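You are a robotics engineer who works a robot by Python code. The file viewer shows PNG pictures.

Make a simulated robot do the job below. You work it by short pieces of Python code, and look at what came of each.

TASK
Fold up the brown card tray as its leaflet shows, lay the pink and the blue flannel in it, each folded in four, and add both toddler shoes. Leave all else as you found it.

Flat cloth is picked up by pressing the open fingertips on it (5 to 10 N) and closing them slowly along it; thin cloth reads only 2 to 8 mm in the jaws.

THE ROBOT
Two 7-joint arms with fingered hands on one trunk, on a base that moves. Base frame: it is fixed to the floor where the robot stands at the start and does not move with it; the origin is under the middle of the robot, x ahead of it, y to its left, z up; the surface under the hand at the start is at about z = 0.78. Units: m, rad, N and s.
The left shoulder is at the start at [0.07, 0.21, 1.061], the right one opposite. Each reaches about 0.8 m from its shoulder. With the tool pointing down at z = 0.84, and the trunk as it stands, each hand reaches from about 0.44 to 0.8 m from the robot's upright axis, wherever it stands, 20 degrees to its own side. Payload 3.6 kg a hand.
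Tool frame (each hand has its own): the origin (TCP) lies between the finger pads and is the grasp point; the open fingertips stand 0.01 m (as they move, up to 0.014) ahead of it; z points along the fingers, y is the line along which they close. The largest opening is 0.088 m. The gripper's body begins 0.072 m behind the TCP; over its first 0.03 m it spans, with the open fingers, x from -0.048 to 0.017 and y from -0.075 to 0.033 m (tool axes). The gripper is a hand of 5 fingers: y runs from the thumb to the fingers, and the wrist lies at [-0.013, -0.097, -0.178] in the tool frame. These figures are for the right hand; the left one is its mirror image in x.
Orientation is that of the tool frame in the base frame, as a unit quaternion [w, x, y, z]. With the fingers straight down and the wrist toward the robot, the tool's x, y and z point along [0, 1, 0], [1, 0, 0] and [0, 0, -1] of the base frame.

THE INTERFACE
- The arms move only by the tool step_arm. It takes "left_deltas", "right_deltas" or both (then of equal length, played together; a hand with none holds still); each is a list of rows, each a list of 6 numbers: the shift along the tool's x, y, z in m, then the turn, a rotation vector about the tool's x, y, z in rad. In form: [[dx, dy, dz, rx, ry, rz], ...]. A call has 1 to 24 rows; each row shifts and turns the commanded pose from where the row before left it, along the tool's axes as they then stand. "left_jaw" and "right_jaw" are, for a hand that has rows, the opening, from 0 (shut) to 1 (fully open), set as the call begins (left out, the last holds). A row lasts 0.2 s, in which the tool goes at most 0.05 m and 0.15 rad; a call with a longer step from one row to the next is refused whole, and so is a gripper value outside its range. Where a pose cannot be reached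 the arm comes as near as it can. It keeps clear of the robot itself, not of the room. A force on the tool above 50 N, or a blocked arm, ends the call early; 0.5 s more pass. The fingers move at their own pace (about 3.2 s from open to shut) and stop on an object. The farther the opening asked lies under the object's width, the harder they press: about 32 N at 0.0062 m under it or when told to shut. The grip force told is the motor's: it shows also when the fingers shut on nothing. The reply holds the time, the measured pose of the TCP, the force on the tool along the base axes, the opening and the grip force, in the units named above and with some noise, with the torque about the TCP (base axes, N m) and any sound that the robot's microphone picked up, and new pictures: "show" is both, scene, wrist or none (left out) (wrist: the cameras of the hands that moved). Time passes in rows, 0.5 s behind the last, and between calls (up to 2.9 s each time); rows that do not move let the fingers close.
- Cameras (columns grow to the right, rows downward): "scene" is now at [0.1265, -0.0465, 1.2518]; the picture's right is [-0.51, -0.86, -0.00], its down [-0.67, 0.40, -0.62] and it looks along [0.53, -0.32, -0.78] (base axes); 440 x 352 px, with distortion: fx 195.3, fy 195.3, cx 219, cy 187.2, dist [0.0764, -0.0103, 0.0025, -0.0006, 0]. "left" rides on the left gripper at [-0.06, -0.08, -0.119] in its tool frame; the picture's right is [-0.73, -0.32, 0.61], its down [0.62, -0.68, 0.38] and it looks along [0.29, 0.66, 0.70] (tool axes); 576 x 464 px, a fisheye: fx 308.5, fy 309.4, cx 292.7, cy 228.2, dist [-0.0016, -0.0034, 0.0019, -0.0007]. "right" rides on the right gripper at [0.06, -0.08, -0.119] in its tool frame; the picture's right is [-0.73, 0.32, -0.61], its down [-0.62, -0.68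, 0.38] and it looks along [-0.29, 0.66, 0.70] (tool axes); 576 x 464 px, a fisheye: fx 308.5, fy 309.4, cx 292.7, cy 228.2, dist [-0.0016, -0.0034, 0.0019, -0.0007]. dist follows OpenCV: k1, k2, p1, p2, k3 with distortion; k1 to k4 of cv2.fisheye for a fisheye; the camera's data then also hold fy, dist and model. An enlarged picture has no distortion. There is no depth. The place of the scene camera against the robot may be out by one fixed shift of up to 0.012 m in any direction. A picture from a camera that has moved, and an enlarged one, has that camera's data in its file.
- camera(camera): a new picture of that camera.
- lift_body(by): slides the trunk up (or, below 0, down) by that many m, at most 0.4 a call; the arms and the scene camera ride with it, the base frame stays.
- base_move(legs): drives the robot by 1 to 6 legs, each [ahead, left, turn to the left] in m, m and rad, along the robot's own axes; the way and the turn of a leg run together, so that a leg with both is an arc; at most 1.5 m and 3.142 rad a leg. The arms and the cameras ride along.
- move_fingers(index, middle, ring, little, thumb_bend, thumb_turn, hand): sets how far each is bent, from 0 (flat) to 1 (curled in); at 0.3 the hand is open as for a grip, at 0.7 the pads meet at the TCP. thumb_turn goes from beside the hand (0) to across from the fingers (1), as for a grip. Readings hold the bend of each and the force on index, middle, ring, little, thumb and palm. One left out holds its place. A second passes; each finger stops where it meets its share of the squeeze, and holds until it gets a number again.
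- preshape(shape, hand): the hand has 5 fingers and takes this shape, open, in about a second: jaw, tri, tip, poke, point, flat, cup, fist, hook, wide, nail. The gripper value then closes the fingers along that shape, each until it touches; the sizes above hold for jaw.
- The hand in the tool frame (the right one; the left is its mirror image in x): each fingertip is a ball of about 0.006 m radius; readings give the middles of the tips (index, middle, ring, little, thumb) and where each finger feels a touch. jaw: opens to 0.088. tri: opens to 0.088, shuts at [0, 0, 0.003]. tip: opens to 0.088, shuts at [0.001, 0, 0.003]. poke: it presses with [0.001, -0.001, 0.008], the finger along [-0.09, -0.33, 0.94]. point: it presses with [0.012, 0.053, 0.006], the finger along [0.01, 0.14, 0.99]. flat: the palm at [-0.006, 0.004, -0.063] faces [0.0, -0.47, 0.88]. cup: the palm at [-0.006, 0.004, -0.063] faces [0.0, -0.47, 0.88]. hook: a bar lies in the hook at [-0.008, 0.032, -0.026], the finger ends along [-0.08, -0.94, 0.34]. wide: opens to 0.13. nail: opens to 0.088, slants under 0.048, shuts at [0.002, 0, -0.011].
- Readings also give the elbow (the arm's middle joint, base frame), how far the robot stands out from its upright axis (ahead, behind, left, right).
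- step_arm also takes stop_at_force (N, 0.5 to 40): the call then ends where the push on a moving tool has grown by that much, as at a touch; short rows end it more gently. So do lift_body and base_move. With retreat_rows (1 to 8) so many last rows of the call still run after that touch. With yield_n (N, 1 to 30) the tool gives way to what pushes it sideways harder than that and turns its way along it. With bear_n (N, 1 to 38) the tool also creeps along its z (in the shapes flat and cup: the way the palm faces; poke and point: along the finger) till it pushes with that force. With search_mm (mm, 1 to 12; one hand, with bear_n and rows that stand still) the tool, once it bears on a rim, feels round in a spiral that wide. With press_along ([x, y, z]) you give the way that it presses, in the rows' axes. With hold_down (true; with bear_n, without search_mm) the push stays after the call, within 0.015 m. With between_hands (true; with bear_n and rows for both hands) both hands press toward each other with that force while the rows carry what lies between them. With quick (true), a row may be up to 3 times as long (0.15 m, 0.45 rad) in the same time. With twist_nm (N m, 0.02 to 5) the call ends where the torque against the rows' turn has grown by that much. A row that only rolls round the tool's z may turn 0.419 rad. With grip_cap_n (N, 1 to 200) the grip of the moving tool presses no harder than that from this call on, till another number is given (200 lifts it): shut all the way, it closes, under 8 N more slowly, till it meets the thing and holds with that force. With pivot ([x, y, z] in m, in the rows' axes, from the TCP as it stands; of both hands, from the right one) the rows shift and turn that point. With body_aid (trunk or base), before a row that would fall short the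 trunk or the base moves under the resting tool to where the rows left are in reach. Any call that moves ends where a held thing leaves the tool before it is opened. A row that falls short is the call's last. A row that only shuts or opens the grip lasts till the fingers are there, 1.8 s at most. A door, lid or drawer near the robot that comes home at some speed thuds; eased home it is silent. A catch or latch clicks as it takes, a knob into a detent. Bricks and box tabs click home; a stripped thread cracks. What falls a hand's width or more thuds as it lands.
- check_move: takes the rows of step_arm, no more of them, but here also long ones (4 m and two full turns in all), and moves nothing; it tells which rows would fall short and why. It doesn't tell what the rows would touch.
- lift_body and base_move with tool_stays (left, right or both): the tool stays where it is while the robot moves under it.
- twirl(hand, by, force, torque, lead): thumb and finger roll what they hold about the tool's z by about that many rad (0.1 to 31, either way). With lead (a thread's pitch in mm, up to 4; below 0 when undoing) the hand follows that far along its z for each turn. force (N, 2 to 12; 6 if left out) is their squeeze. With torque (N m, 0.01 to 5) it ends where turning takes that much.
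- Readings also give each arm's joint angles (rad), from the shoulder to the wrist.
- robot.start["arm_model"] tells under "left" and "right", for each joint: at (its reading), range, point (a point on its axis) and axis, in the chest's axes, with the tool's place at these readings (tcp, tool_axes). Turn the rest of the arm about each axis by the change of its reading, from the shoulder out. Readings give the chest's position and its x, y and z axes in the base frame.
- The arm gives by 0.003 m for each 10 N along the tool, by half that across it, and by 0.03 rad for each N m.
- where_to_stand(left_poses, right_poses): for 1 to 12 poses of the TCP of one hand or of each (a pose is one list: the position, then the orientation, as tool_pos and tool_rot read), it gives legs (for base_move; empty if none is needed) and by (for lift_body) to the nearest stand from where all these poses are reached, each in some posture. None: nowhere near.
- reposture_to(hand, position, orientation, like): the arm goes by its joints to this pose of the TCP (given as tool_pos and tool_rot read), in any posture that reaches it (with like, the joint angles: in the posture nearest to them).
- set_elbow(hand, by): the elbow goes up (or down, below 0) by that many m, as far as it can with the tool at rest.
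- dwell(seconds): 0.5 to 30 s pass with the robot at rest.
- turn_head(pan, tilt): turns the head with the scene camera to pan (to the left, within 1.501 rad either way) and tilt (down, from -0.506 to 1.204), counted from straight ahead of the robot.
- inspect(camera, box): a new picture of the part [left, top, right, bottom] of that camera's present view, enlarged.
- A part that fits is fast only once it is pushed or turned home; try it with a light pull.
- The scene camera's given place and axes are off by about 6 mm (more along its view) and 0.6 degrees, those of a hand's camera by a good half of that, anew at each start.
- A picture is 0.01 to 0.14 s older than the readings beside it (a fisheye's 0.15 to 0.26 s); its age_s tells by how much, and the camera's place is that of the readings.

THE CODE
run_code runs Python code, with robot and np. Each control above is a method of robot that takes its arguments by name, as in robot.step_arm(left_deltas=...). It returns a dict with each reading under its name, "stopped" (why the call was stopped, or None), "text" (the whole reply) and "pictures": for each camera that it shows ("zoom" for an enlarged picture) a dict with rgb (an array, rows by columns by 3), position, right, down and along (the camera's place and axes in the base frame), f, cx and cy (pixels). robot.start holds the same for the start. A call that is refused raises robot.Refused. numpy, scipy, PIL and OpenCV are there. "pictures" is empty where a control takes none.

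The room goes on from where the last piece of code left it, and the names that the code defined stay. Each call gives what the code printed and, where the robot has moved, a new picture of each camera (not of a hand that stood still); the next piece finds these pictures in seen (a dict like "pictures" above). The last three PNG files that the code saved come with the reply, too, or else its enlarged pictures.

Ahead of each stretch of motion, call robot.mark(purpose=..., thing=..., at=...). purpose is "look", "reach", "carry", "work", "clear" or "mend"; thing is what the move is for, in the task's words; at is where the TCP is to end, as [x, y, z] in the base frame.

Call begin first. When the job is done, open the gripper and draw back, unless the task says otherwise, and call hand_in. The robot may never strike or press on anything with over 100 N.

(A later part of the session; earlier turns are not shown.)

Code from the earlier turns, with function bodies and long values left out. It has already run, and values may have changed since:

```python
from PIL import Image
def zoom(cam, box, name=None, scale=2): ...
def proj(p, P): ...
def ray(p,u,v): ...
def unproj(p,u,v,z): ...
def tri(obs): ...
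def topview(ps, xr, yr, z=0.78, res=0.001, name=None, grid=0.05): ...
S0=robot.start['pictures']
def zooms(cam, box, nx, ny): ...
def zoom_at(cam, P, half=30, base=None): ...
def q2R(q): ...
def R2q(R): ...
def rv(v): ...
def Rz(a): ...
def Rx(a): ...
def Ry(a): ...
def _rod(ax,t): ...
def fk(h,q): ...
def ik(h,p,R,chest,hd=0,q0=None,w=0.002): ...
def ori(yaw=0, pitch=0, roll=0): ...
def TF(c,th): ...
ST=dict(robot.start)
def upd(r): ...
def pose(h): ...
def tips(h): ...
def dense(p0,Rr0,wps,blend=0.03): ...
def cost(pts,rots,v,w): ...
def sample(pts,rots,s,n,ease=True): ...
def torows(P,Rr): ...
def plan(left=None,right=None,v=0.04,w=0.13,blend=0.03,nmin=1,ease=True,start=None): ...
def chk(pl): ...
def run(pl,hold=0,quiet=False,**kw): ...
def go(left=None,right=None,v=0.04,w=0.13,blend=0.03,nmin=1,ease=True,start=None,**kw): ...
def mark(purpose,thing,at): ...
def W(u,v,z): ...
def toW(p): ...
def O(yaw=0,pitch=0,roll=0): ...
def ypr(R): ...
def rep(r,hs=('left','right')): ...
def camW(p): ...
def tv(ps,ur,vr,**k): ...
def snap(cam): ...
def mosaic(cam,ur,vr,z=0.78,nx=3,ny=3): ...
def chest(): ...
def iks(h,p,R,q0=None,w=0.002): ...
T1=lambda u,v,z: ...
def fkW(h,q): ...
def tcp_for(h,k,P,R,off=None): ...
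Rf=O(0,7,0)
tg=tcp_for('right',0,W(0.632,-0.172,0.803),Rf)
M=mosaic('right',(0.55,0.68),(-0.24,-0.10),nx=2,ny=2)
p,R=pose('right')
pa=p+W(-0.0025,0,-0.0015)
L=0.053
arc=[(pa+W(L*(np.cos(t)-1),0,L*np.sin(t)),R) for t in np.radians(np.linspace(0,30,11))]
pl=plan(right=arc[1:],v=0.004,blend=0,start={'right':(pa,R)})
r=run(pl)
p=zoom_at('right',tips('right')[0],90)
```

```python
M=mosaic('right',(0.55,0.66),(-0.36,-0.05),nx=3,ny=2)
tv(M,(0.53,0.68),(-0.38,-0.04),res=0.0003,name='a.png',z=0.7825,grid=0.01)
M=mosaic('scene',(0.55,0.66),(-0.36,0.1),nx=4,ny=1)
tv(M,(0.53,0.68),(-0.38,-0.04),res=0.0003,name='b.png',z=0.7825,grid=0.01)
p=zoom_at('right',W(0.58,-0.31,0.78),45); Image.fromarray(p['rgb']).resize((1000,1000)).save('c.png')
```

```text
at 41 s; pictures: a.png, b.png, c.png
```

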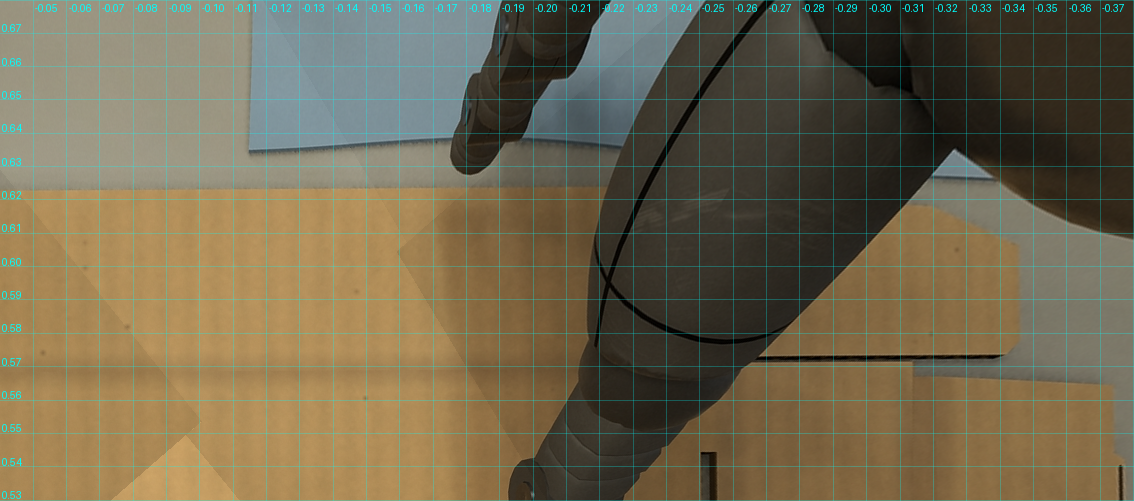

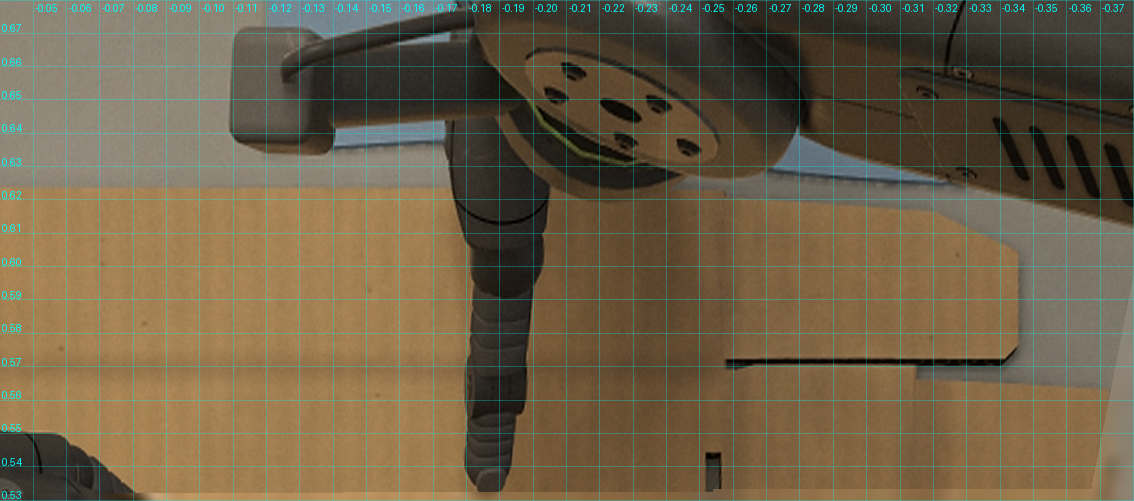

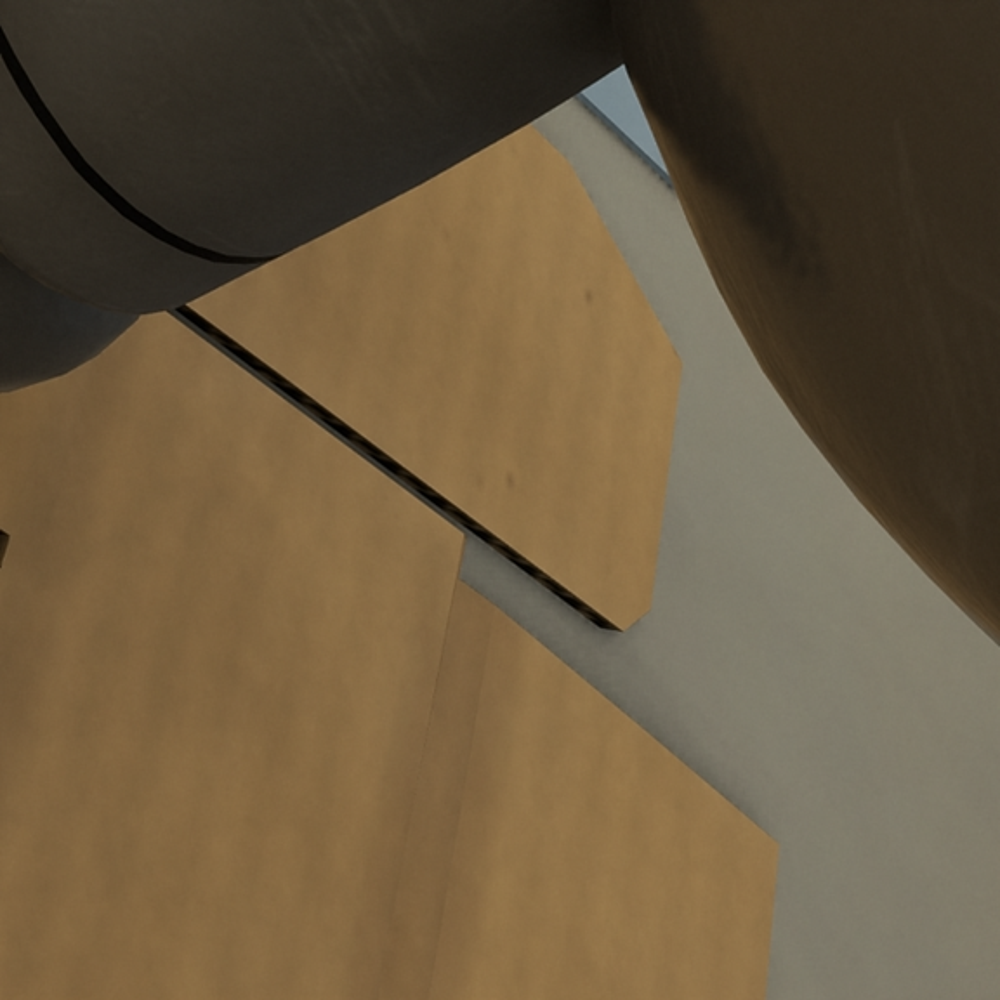

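```python
mark('mend','far long wall of the tray',W(0.60,-0.175,0.80))
r=upd(robot.preshape(shape='nail',hand='right')); print(r['right_fingertips'],r['right_bend'],r['right_width'])
Rn=O(0,18,0)
p,R=pose('right')
r=go(right=[(W(0.612,-0.174,0.803),Rn)],v=0.008,w=0.04,right_jaw=0.45,hold=5); print(r['right_fingertips'],r['right_bend'],r['right_width'])
print(toW(tips('right')))
bl=snap('left'); print(proj(bl,tips('right')))
p=zoom_at('right',tips('right')[0],45); Image.fromarray(p['rgb']).resize((1000,1000)).save('a.png')
p=zoom_at('left',tips('right')[0],45); Image.fromarray(p['rgb']).resize((1000,1000)).save('b.png')
```

```text
[[-0.0006, 0.0484, 0.0025], [-0.0079, -0.002, -0.0352], [-0.0205, -0.0061, -0.041], [-0.0314, -0.0064, -0.0466], [-0.0002, -0.0501, 0.0012]] [0.3, 0.9, 0.91, 0.92, 0.35, 0.98] 0.0782
t 45.5 stopped: None
  right W [ 0.6124 -0.1742  0.8035] ypr [-0.0, 17.8, -0.0] F [ 0.1 -0.4 -0.1] w 0.0395 g 0.0 ff [0.1, 0.0, 0.0, 0.0, 0.1, 0.0]
  >> right joints allow a turn about the tool's z of: [0.349, -0.349]
[[0.0017, 0.0266, -0.0094], [-0.0079, -0.0026, -0.0399], [-0.0205, -0.0058, -0.0457], [-0.0297, -0.0066, -0.0521], [0.0015, -0.0263, -0.0115]] [0.6, 0.93, 0.95, 0.96, 0.39, 1.0] 0.0395
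[[ 0.6406 -0.1725  0.8043]
 [ 0.6221 -0.1821  0.8423]
 [ 0.6209 -0.1947  0.8488]
 [ 0.6221 -0.2039  0.8551]
 [ 0.5909 -0.1727  0.8225]]
[[145.791  274.444 ]
 [118.5408 248.9246]
 [114.3974 237.1748]
 [109.7056 229.6601]
 [145.1582 243.0091]]
at 46 s; pictures: scene, right, a.png, b.png
```

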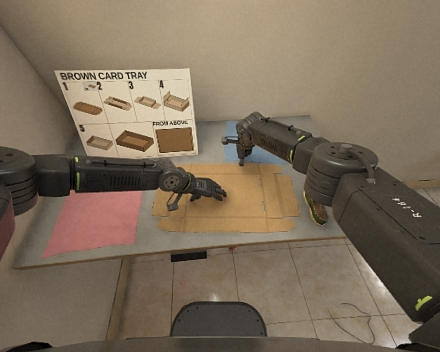

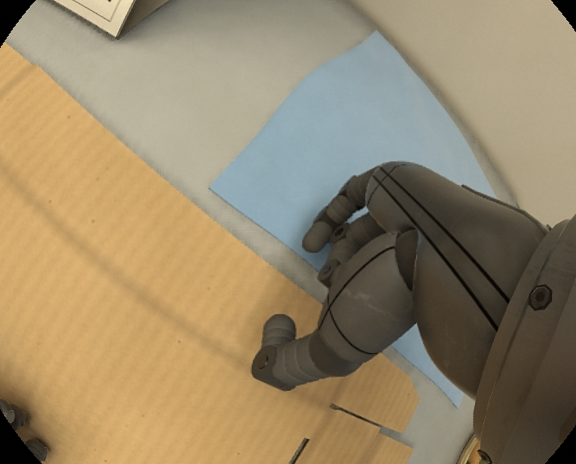

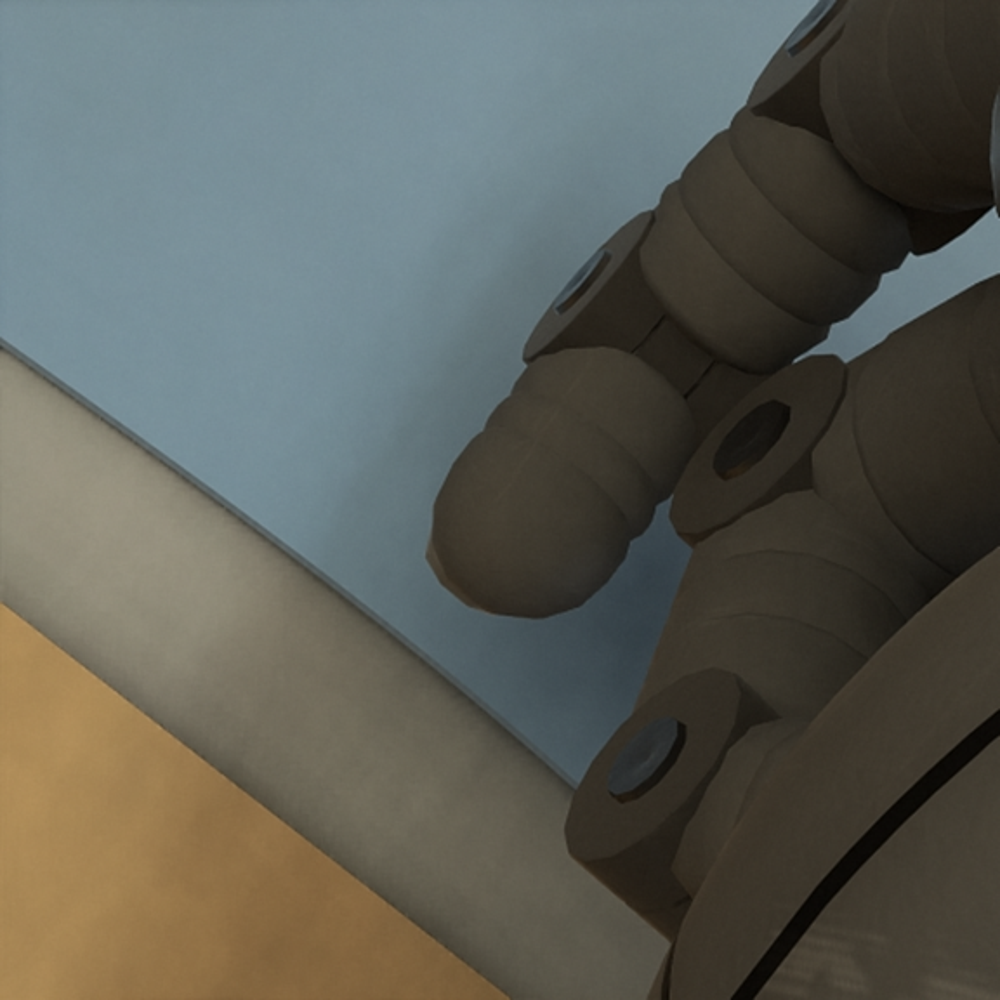

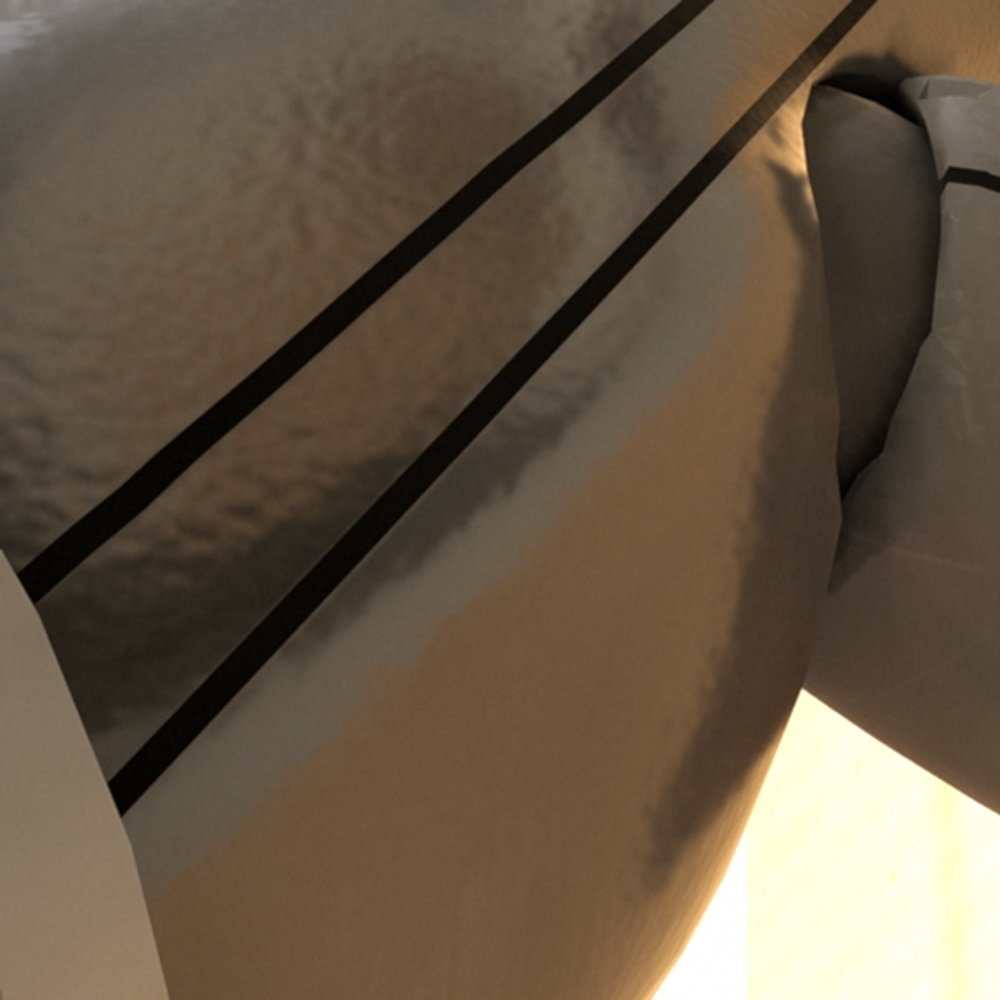

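```python
def totool(h,cam,u,v,x):
    p,R=pose(h); o=R.T@(cam['position']-p); d=R.T@ray(cam,u,v); return o+d*(x-o[0])/d[0]
pz=zoom_at('right',tips('right')[0],45); s=pz['rgb'].shape[1]/1000; s2=pz['rgb'].shape[0]/1000
print(pz['rgb'].shape)
A=totool('right',pz,530*s,520*s2,0.0017); B=totool('right',pz,583*s,283*s2,0.0017+0.006); print(A,B,np.degrees(np.arctan2(B[1]-A[1],A[2]-B[2])))
b=snap('right')
A=totool('right',b,280,330,0.0015); B=totool('right',b,264,364,0.0015+0.007); print(A,B,np.degrees(np.arctan2(A[1]-B[1],A[2]-B[2])))
b=S0['right']; ST_save=dict(ST); ST['right_tool_pos']=robot.start['right_tool_pos']; ST['right_tool_rot']=robot.start['right_tool_rot']
A=totool('right',b,305,216,0.0045); B=totool('right',b,314,204,0.0045+0.006); print('jaw idx',A,B,np.degrees(np.arctan2(B[1]-A[1],A[2]-B[2])))
ST.update(ST_save)
p=zoom_at('right',tips('right')[4],50); Image.fromarray(p['rgb']).resize((1000,1000)).save('a.png')
p=zoom_at('scene',tips('right')[0],22); Image.fromarray(p['rgb']).resize((1100,880)).save('b.png')
```

```text
(576, 576, 3)
[ 0.0017  0.0224 -0.0143] [ 0.0077  0.034  -0.0207] 61.21707096069344
[ 0.0015 -0.0294 -0.0154] [ 0.0085 -0.0495 -0.0267] 60.52806022433652
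jaw idx [0.0045 0.0506 0.003 ] [ 0.0105  0.0436 -0.0148] -21.33591029415848
at 46 s; pictures: a.png, b.png
```

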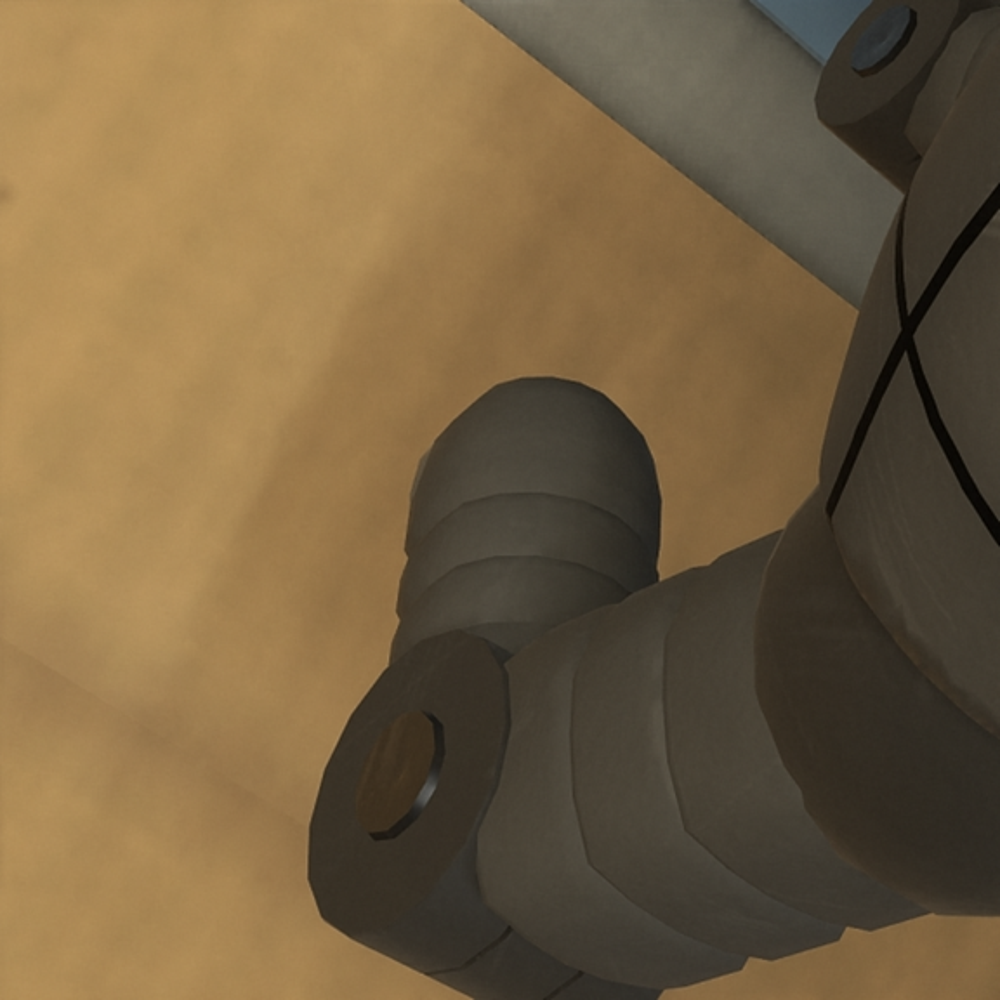

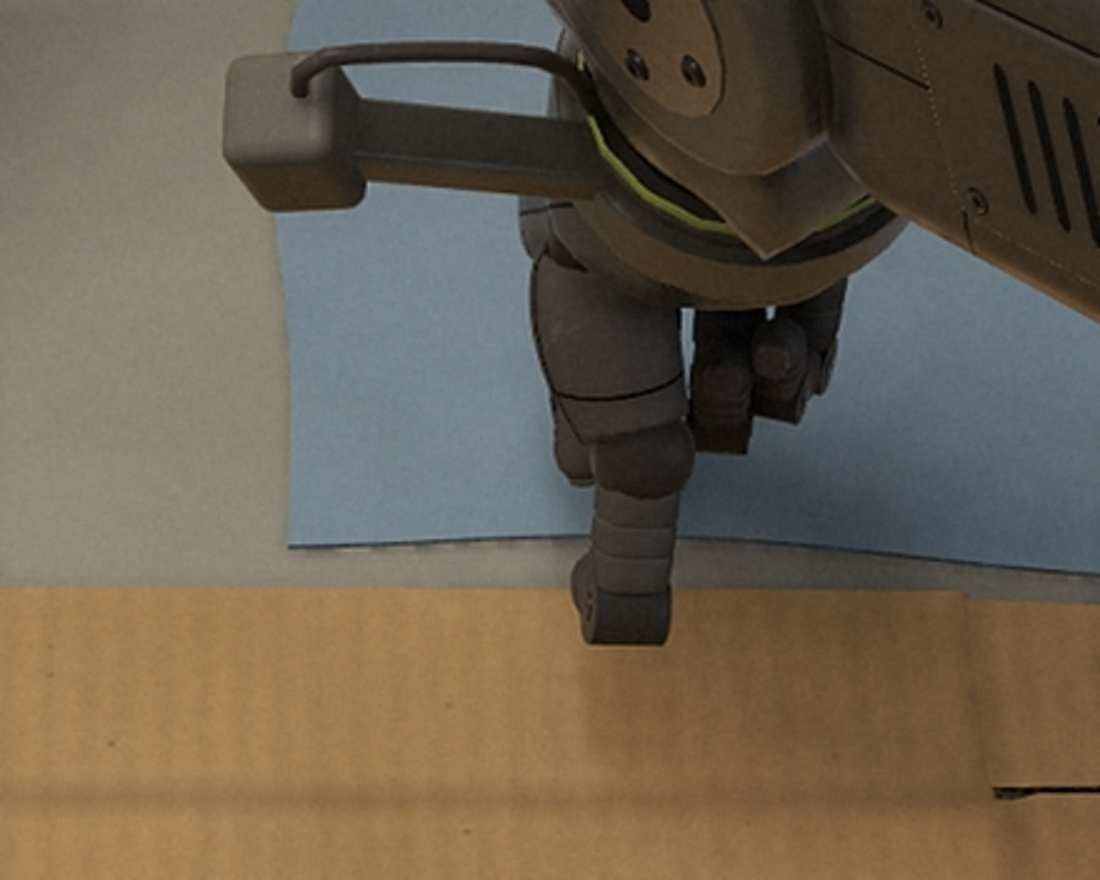

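```python
Rn=O(0,10,0)
tg=tcp_for('right',0,W(0.6335,-0.175,0.7905),Rn)
mark('reach','far long wall of the tray',tg)
r=go(right=[(tg,Rn)],v=0.008,w=0.06)
r=run({'right':[[0.]*6]*6},bear_n=3,press_along=[float(x) for x in Rn.T@[0,0,-1]])
def tinfo(h,k,r):
    p,R=pose(h); t=r.get(h+'_touch'); c=np.array(r[h+'_fingertips'][k])
    print('   tip',toW(p+R@c),'tool',c,'touch',None if not t or t[k] is None else (toW(p+R@np.array(t[k])),np.round(toW(R@(np.array(t[k])-c))*1000,1)),'meanF',np.round(toW(r[h+'_mean force']),2) if h+'_mean force' in r else None)
tinfo('right',0,r)
for i in range(3):
    r=upd(robot.dwell(seconds=0.5)); tinfo('right',0,r)
p=zoom_at('right',tips('right')[0],45); Image.fromarray(p['rgb']).resize((1000,1000)).save('a.png')
```

```text
t 47.1 stopped: None
  right W [ 0.6048 -0.177   0.7859] ypr [-0.1, 10.2, -0.1] F [ 0.4 -0.4  0.2] w 0.0395 g 0.3 ff [0.1, 0.0, 0.0, 0.1, 0.0, 0.0]
  >> right joints allow a turn about the tool's z of: [0.698, -0.698]
t 48.6 stopped: None
  right W [ 0.605  -0.1768  0.7804] ypr [-0.1, 10.3, -0.1] F [-0.3 -0.4  0.4] w 0.0395 g 0.0 ff [0.5, 0.0, 0.0, 0.0, 0.0, 0.0]
  >> right joints allow a turn about the tool's z of: [0.524, -0.524]
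   tip [ 0.6328 -0.1751  0.7849] tool [ 0.0017  0.0266 -0.0094] touch (array([ 0.628 , -0.1725,  0.7801]), array([-4.8,  2.6, -4.8])) meanF [ 0.18 -0.37  0.18]
   tip [ 0.6328 -0.175   0.7847] tool [ 0.0017  0.0266 -0.0094] touch (array([ 0.6278, -0.1733,  0.7799]), array([-5. ,  1.7, -4.8])) meanF [ 0.05 -0.48  0.72]
   tip [ 0.6328 -0.175   0.7847] tool [ 0.0017  0.0266 -0.0094] touch (array([ 0.6282, -0.1729,  0.7807]), array([-4.6,  2.1, -4.1])) meanF [ 0.05 -0.47  0.8 ]
   tip [ 0.632  -0.1756  0.7867] tool [ 0.0012  0.0255 -0.0114] touch None meanF [ 0.01 -0.42  0.58]
at 50 s; pictures: scene, right, a.png
```

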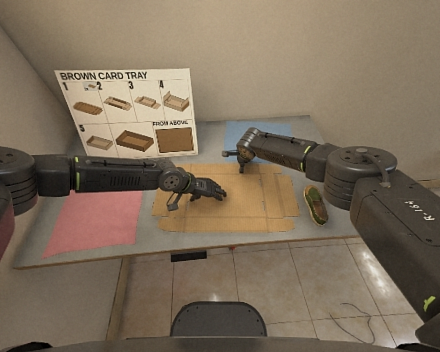

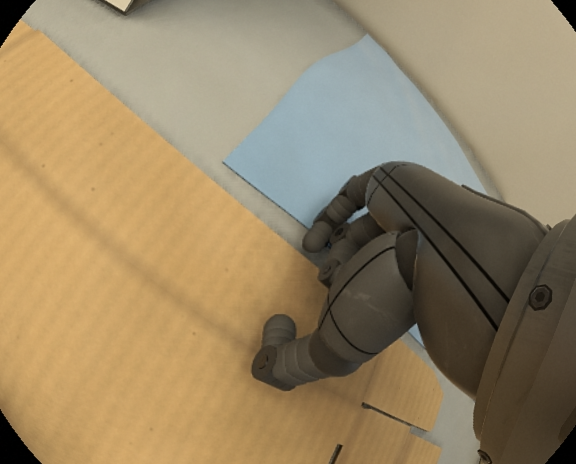

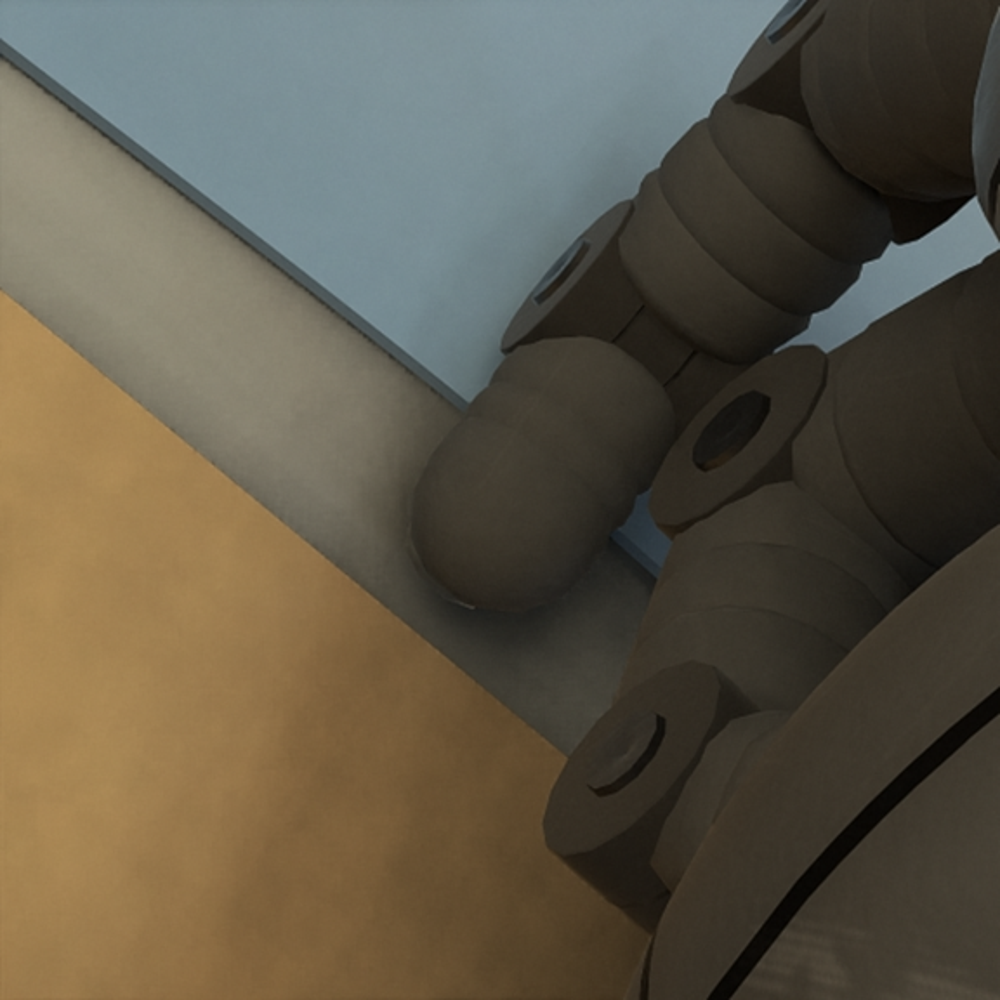

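```python
p,R=pose('right'); dn=[float(x) for x in R.T@[0,0,-1]]
mark('work','far long wall of the tray',p+W(-0.012,0,0))
pl=plan(right=[(p+W(-0.009,0,0),R)],v=0.0015,ease=False); pl['right']=[[0.]*6]*4+pl['right']
r=run(pl,hold=2,bear_n=3,press_along=dn); tinfo('right',0,r)
p=zoom_at('right',tips('right')[0],45); Image.fromarray(p['rgb']).resize((1000,1000)).save('a.png')
```

```text
t 53.1 stopped: None
  right W [ 0.5977 -0.1766  0.7805] ypr [-0.2, 10.0, -0.1] F [ 4.3 -0.   2.7] w 0.0419 g 0.0 ff [5.4, 0.0, 0.0, 0.1, 0.0, 0.1]
  >> right joints allow a turn about the tool's z of: [0.698, -0.698]
   tip [ 0.6267 -0.1766  0.7856] tool [ 0.      0.0277 -0.01  ] touch (array([ 0.6227, -0.176 ,  0.7822]), array([-4. ,  0.6, -3.4])) meanF [3.96 0.5  3.21]
at 53 s; pictures: scene, right, a.png
```

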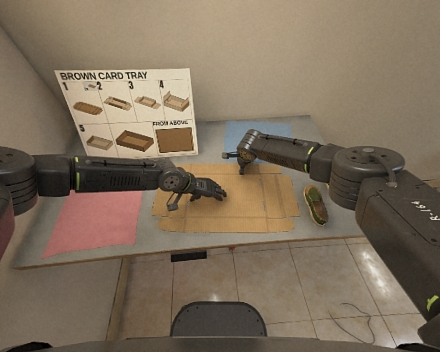

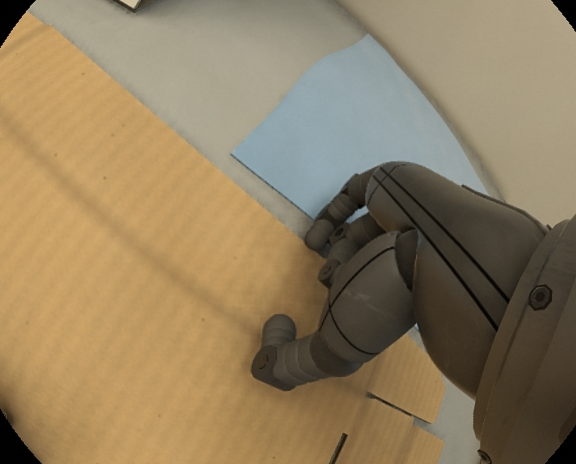

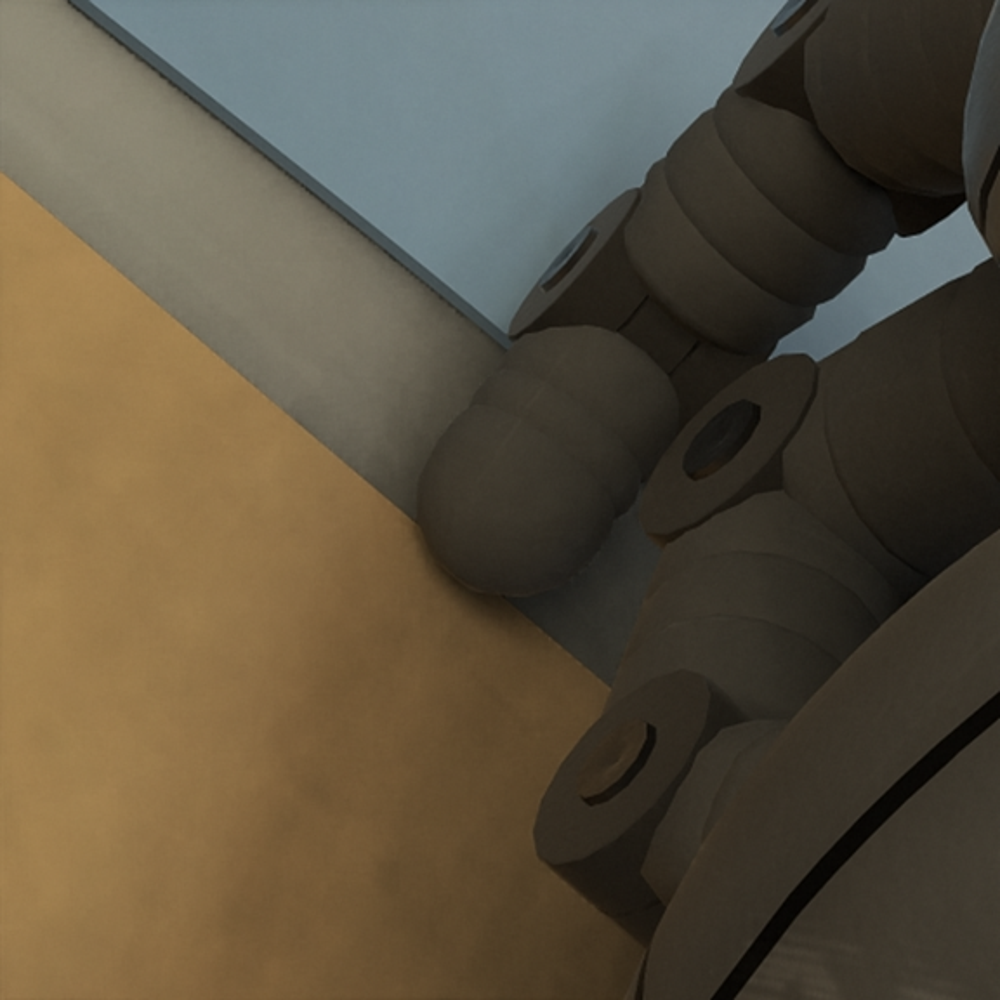

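```python
p,R=pose('right'); inw=[float(x) for x in R.T@W(-1,0,0)]
pl=plan(right=[(p+W(0,0,0.007),R)],v=0.002,ease=False)
r=run(pl,hold=2,bear_n=5,press_along=inw); tinfo('right',0,r); print(r['left_ft_force'])
p=zoom_at('right',tips('right')[0],60); Image.fromarray(p['rgb']).resize((1000,1000)).save('a.png')
M=mosaic('scene',(0.55,0.66),(-0.36,0.1),nx=4,ny=1)
tv(M,(0.53,0.68),(-0.38,-0.04),res=0.0003,name='b.png',z=0.7825,grid=0.01)
```

```text
t 54.8 stopped: None
  right W [ 0.5955 -0.1768  0.7858] ypr [-0.1, 10.3, -0.1] F [ 0.2 -0.4 -0.3] w 0.0392 g 0.0 ff [0.1, 0.1, 0.1, 0.1, 0.1, 0.0]
  >> right joints allow a turn about the tool's z of: [0.698, -0.873]
   tip [ 0.6227 -0.1752  0.7912] tool [ 0.0016  0.0258 -0.0102] touch None meanF [ 0.92 -0.54 -0.47]
[0.5, -0.1, 13.4]
at 55 s; pictures: scene, right, a.png, b.png
```

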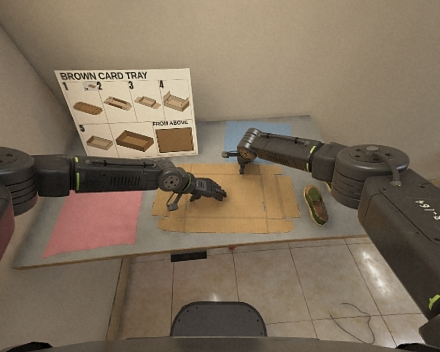

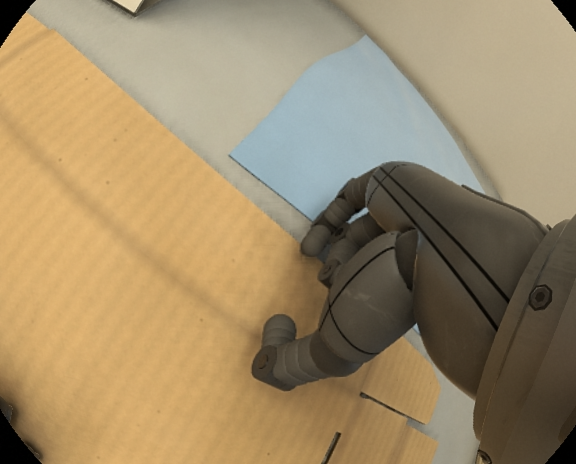

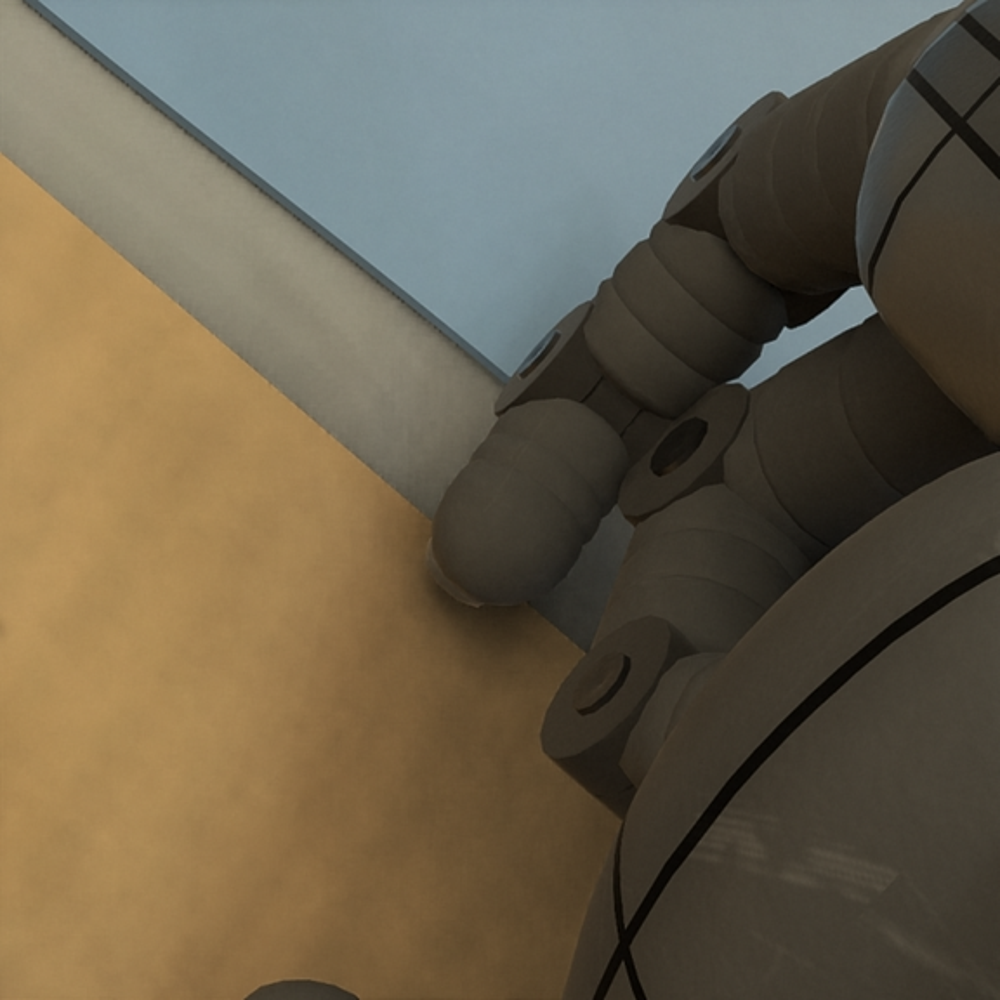

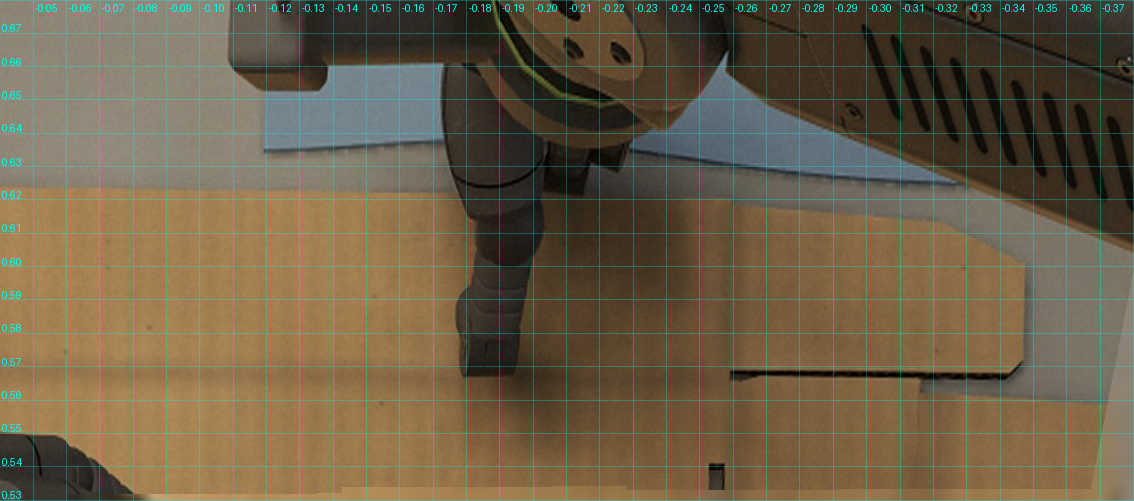

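```python
Rn=O(0,19,0)
t0=np.array([0.0016,0.0262,-0.0098])
tg=tcp_for('right',0,W(0.634,-0.093,0.7865),Rn,t0)
mark('mend','far long wall of the tray',tg)
p,R=pose('right')
r=go(right=[(p+W(0.004,0.02,0.005),R),(tg+[0,0,0.007],Rn),(tg,Rn)],v=0.018,w=0.06,blend=0.006)
dn=[float(x) for x in Rn.T@[0,0,-1]]
r=run({'right':[[0.]*6]*6},bear_n=3,press_along=dn,quiet=True); tinfo('right',0,r)
p=zoom_at('right',tips('right')[0],30); Image.fromarray(p['rgb']).resize((900,900)).save('a.png')
def rel(h,d,n=1,hold=2,**kw):
    p,R=pose(h); row=[float(x) for x in R.T@W(*d)/n]+[0.,0.,0.]
    return run({h:[row]*n},hold=hold,quiet=True,**kw)
for i in range(3):
    r=rel('right',(-0.003,0,0),n=2); print(toW(pose('right')[0]),r['stopped']); tinfo('right',0,r)
p=zoom_at('right',tips('right')[0],30); Image.fromarray(p['rgb']).resize((900,900)).save('b.png')
```

```text
t 56.5 stopped: None
  right W [ 0.6047 -0.1087  0.792 ] ypr [-0.1, 16.9, 0.0] F [ 0.4 -0.7 -0.5] w 0.0395 g 0.0 ff [0.0, 0.0, 0.1, 0.1, 0.0, 0.0]
  >> right hand out of reach, approached as far as the arm can: row 5 (row 5: the arm is stretched; short by 0.011 m and 0.035 rad) | right joints allow a turn about the tool's z of: [0.0, -0.349]
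   tip [ 0.6303 -0.1083  0.7916] tool [ 0.0005  0.0249 -0.01  ] touch None meanF [ 0.29 -0.76 -0.39]
[ 0.6012 -0.11    0.7896] None
   tip [ 0.628  -0.1095  0.792 ] tool [ 0.0005  0.0249 -0.01  ] touch None meanF [ 0.12 -0.37 -0.2 ]
[ 0.5982 -0.1103  0.7901] None
   tip [ 0.625  -0.1099  0.7925] tool [ 0.0005  0.0249 -0.01  ] touch None meanF [ 0.44 -0.39 -0.52]
[ 0.5951 -0.1105  0.7902] None
   tip [ 0.6218 -0.11    0.7926] tool [ 0.0005  0.0249 -0.01  ] touch None meanF [ 0.44 -0.35 -0.33]
at 61 s; pictures: scene, right, a.png, b.png
```

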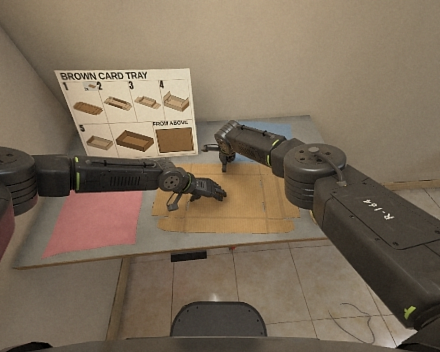

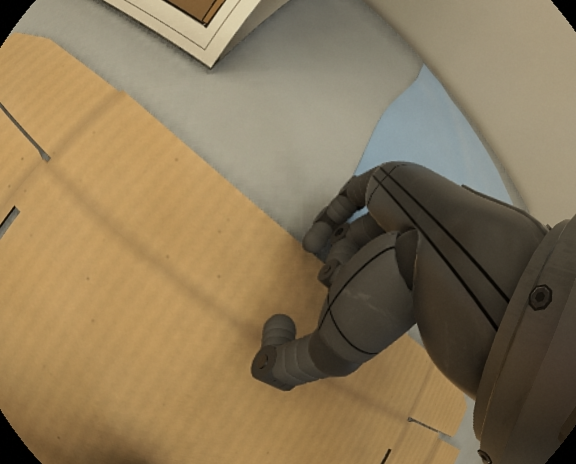

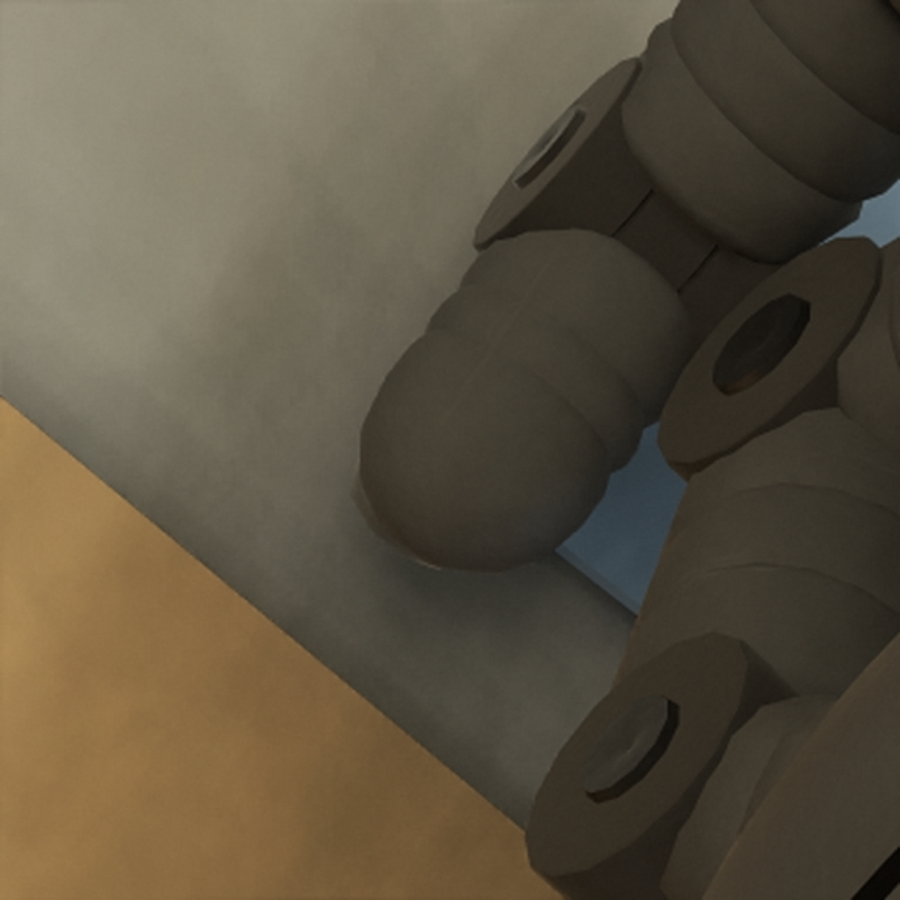

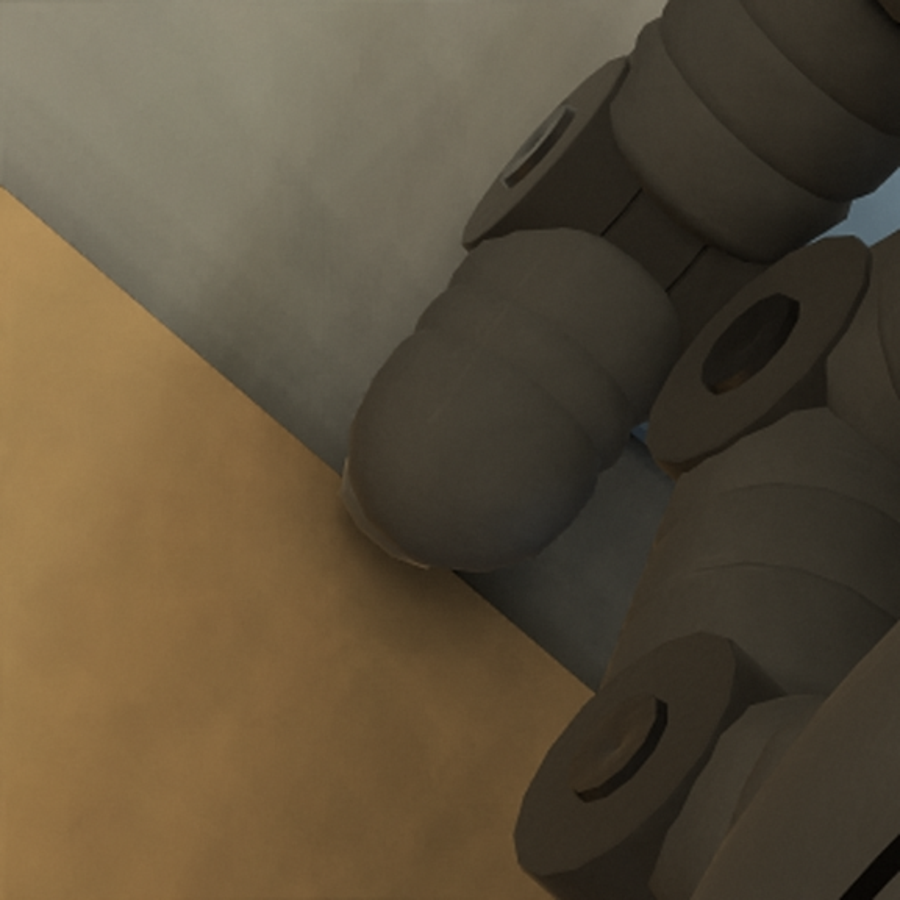

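```python
t0=np.array([0.001,0.0255,-0.010])
Ra=O(0,11,0); Rb=O(0,20,0)
pa=tcp_for('right',0,W(0.6305,-0.108,0.7925),Ra,t0); pb=tcp_for('right',0,W(0.6305,-0.108,0.7858),Ra,t0); pc=tcp_for('right',0,W(0.592,-0.108,0.7855),Rb,t0)
pL,RL=pose('left')
pl1=plan(left=[(pL+[0,0,0.007],RL)],right=[(pa,Ra),(pb,Ra)],v=0.006,w=0.05,blend=0.002,ease=False)
pl2=plan(right=[(pc,Rb)],v=0.006,w=0.05,start={'right':(pb,Ra)})
chk({'right':pl1['right']+pl2['right'],'left':pl1['left']+[[0.]*6]*len(pl2['right'])})
```

```text
12 rows; every row is in reach
left fingertips at the last pose, as now bent (base frame): [[0.412, -0.207, 0.788], [0.422, -0.224, 0.792], [0.438, -0.211, 0.794], [0.448, -0.21, 0.812], [0.435, -0.107, 0.789]]
right fingertips at the last pose, as now bent (base frame): [[0.547, -0.249, 0.785], [0.529, -0.254, 0.823], [0.525, -0.266, 0.83], [0.524, -0.275, 0.836], [0.501, -0.238, 0.805]]
at 61 s; pictures: scene
```

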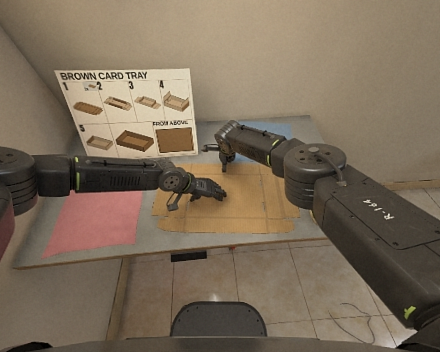

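```python
import re,json
def cmd(h):
    r=robot.check_move(**{h+'_deltas':[[0.]*6]}); m=re.search(h+r' fingertips at the last pose.*?: (\[\[.*?\]\])',r['text'])
    P=np.array(json.loads(m.group(1))); p,R=pose(h)
    return p+(P-tips(h)).mean(0),R
print(toW(cmd('left')[0]-pose('left')[0]),toW(cmd('right')[0]-pose('right')[0]))
mark('work','brown card tray',pc)
pl1=plan(left=[(pL+[0,0,0.006],RL)],right=[(pa,Ra),(pb,Ra)],v=0.006,w=0.05,blend=0.002,ease=False,start={'left':cmd('left'),'right':cmd('right')})
r=run({'right':pl1['right']+[[0.]*6]+pl2['right'],'left':pl1['left']+[[0.]*6]*(len(pl2['right'])+1)},hold=2); tinfo('right',0,r)
p=zoom_at('right',tips('right')[0],30); Image.fromarray(p['rgb']).resize((900,900)).save('b.png')
M=mosaic('scene',(0.25,0.7),(-0.5,0.2),nx=3,ny=2)
tv(M,(0.25,0.72),(-0.5,0.25),res=0.0006,name='a.png',z=0.7825)
```

```text
[-0.0018  0.001  -0.006 ] [-0.0002  0.0004 -0.0004]
t 62.5 stopped: stopped in row 6 (left hand): the held thing left the tool; the commanded pose is now the measured one
  right W [ 0.6035 -0.1087  0.7806] ypr [0.0, 11.2, 0.2] F [ 0.2 -0.7  0.8] w 0.0395 g 0.0 ff [0.7, 0.0, 0.0, 0.0, 0.0, 0.1]
  left W [ 0.4521 -0.0492  0.7941] ypr [-85.2, -0.7, 10.0] F [0.8 0.  0. ] w 0.0847 g 0.0 ff [0.0, 0.1, 0.0, 0.0, 0.1, 0.0]
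  >> left joints allow a turn about the tool's z of: [1.222, 0.0] | right joints allow a turn about the tool's z of: [0.349, -0.524] | stopped in row 6 (left hand): the held thing left the tool; the commanded pose is now the measured one
   tip [ 0.6299 -0.1082  0.7856] tool [ 0.0005  0.0249 -0.01  ] touch (array([ 0.6273, -0.1041,  0.7798]), array([-2.6,  4.1, -5.8])) meanF None
at 63 s; pictures: scene, right, left, b.png, a.png
```

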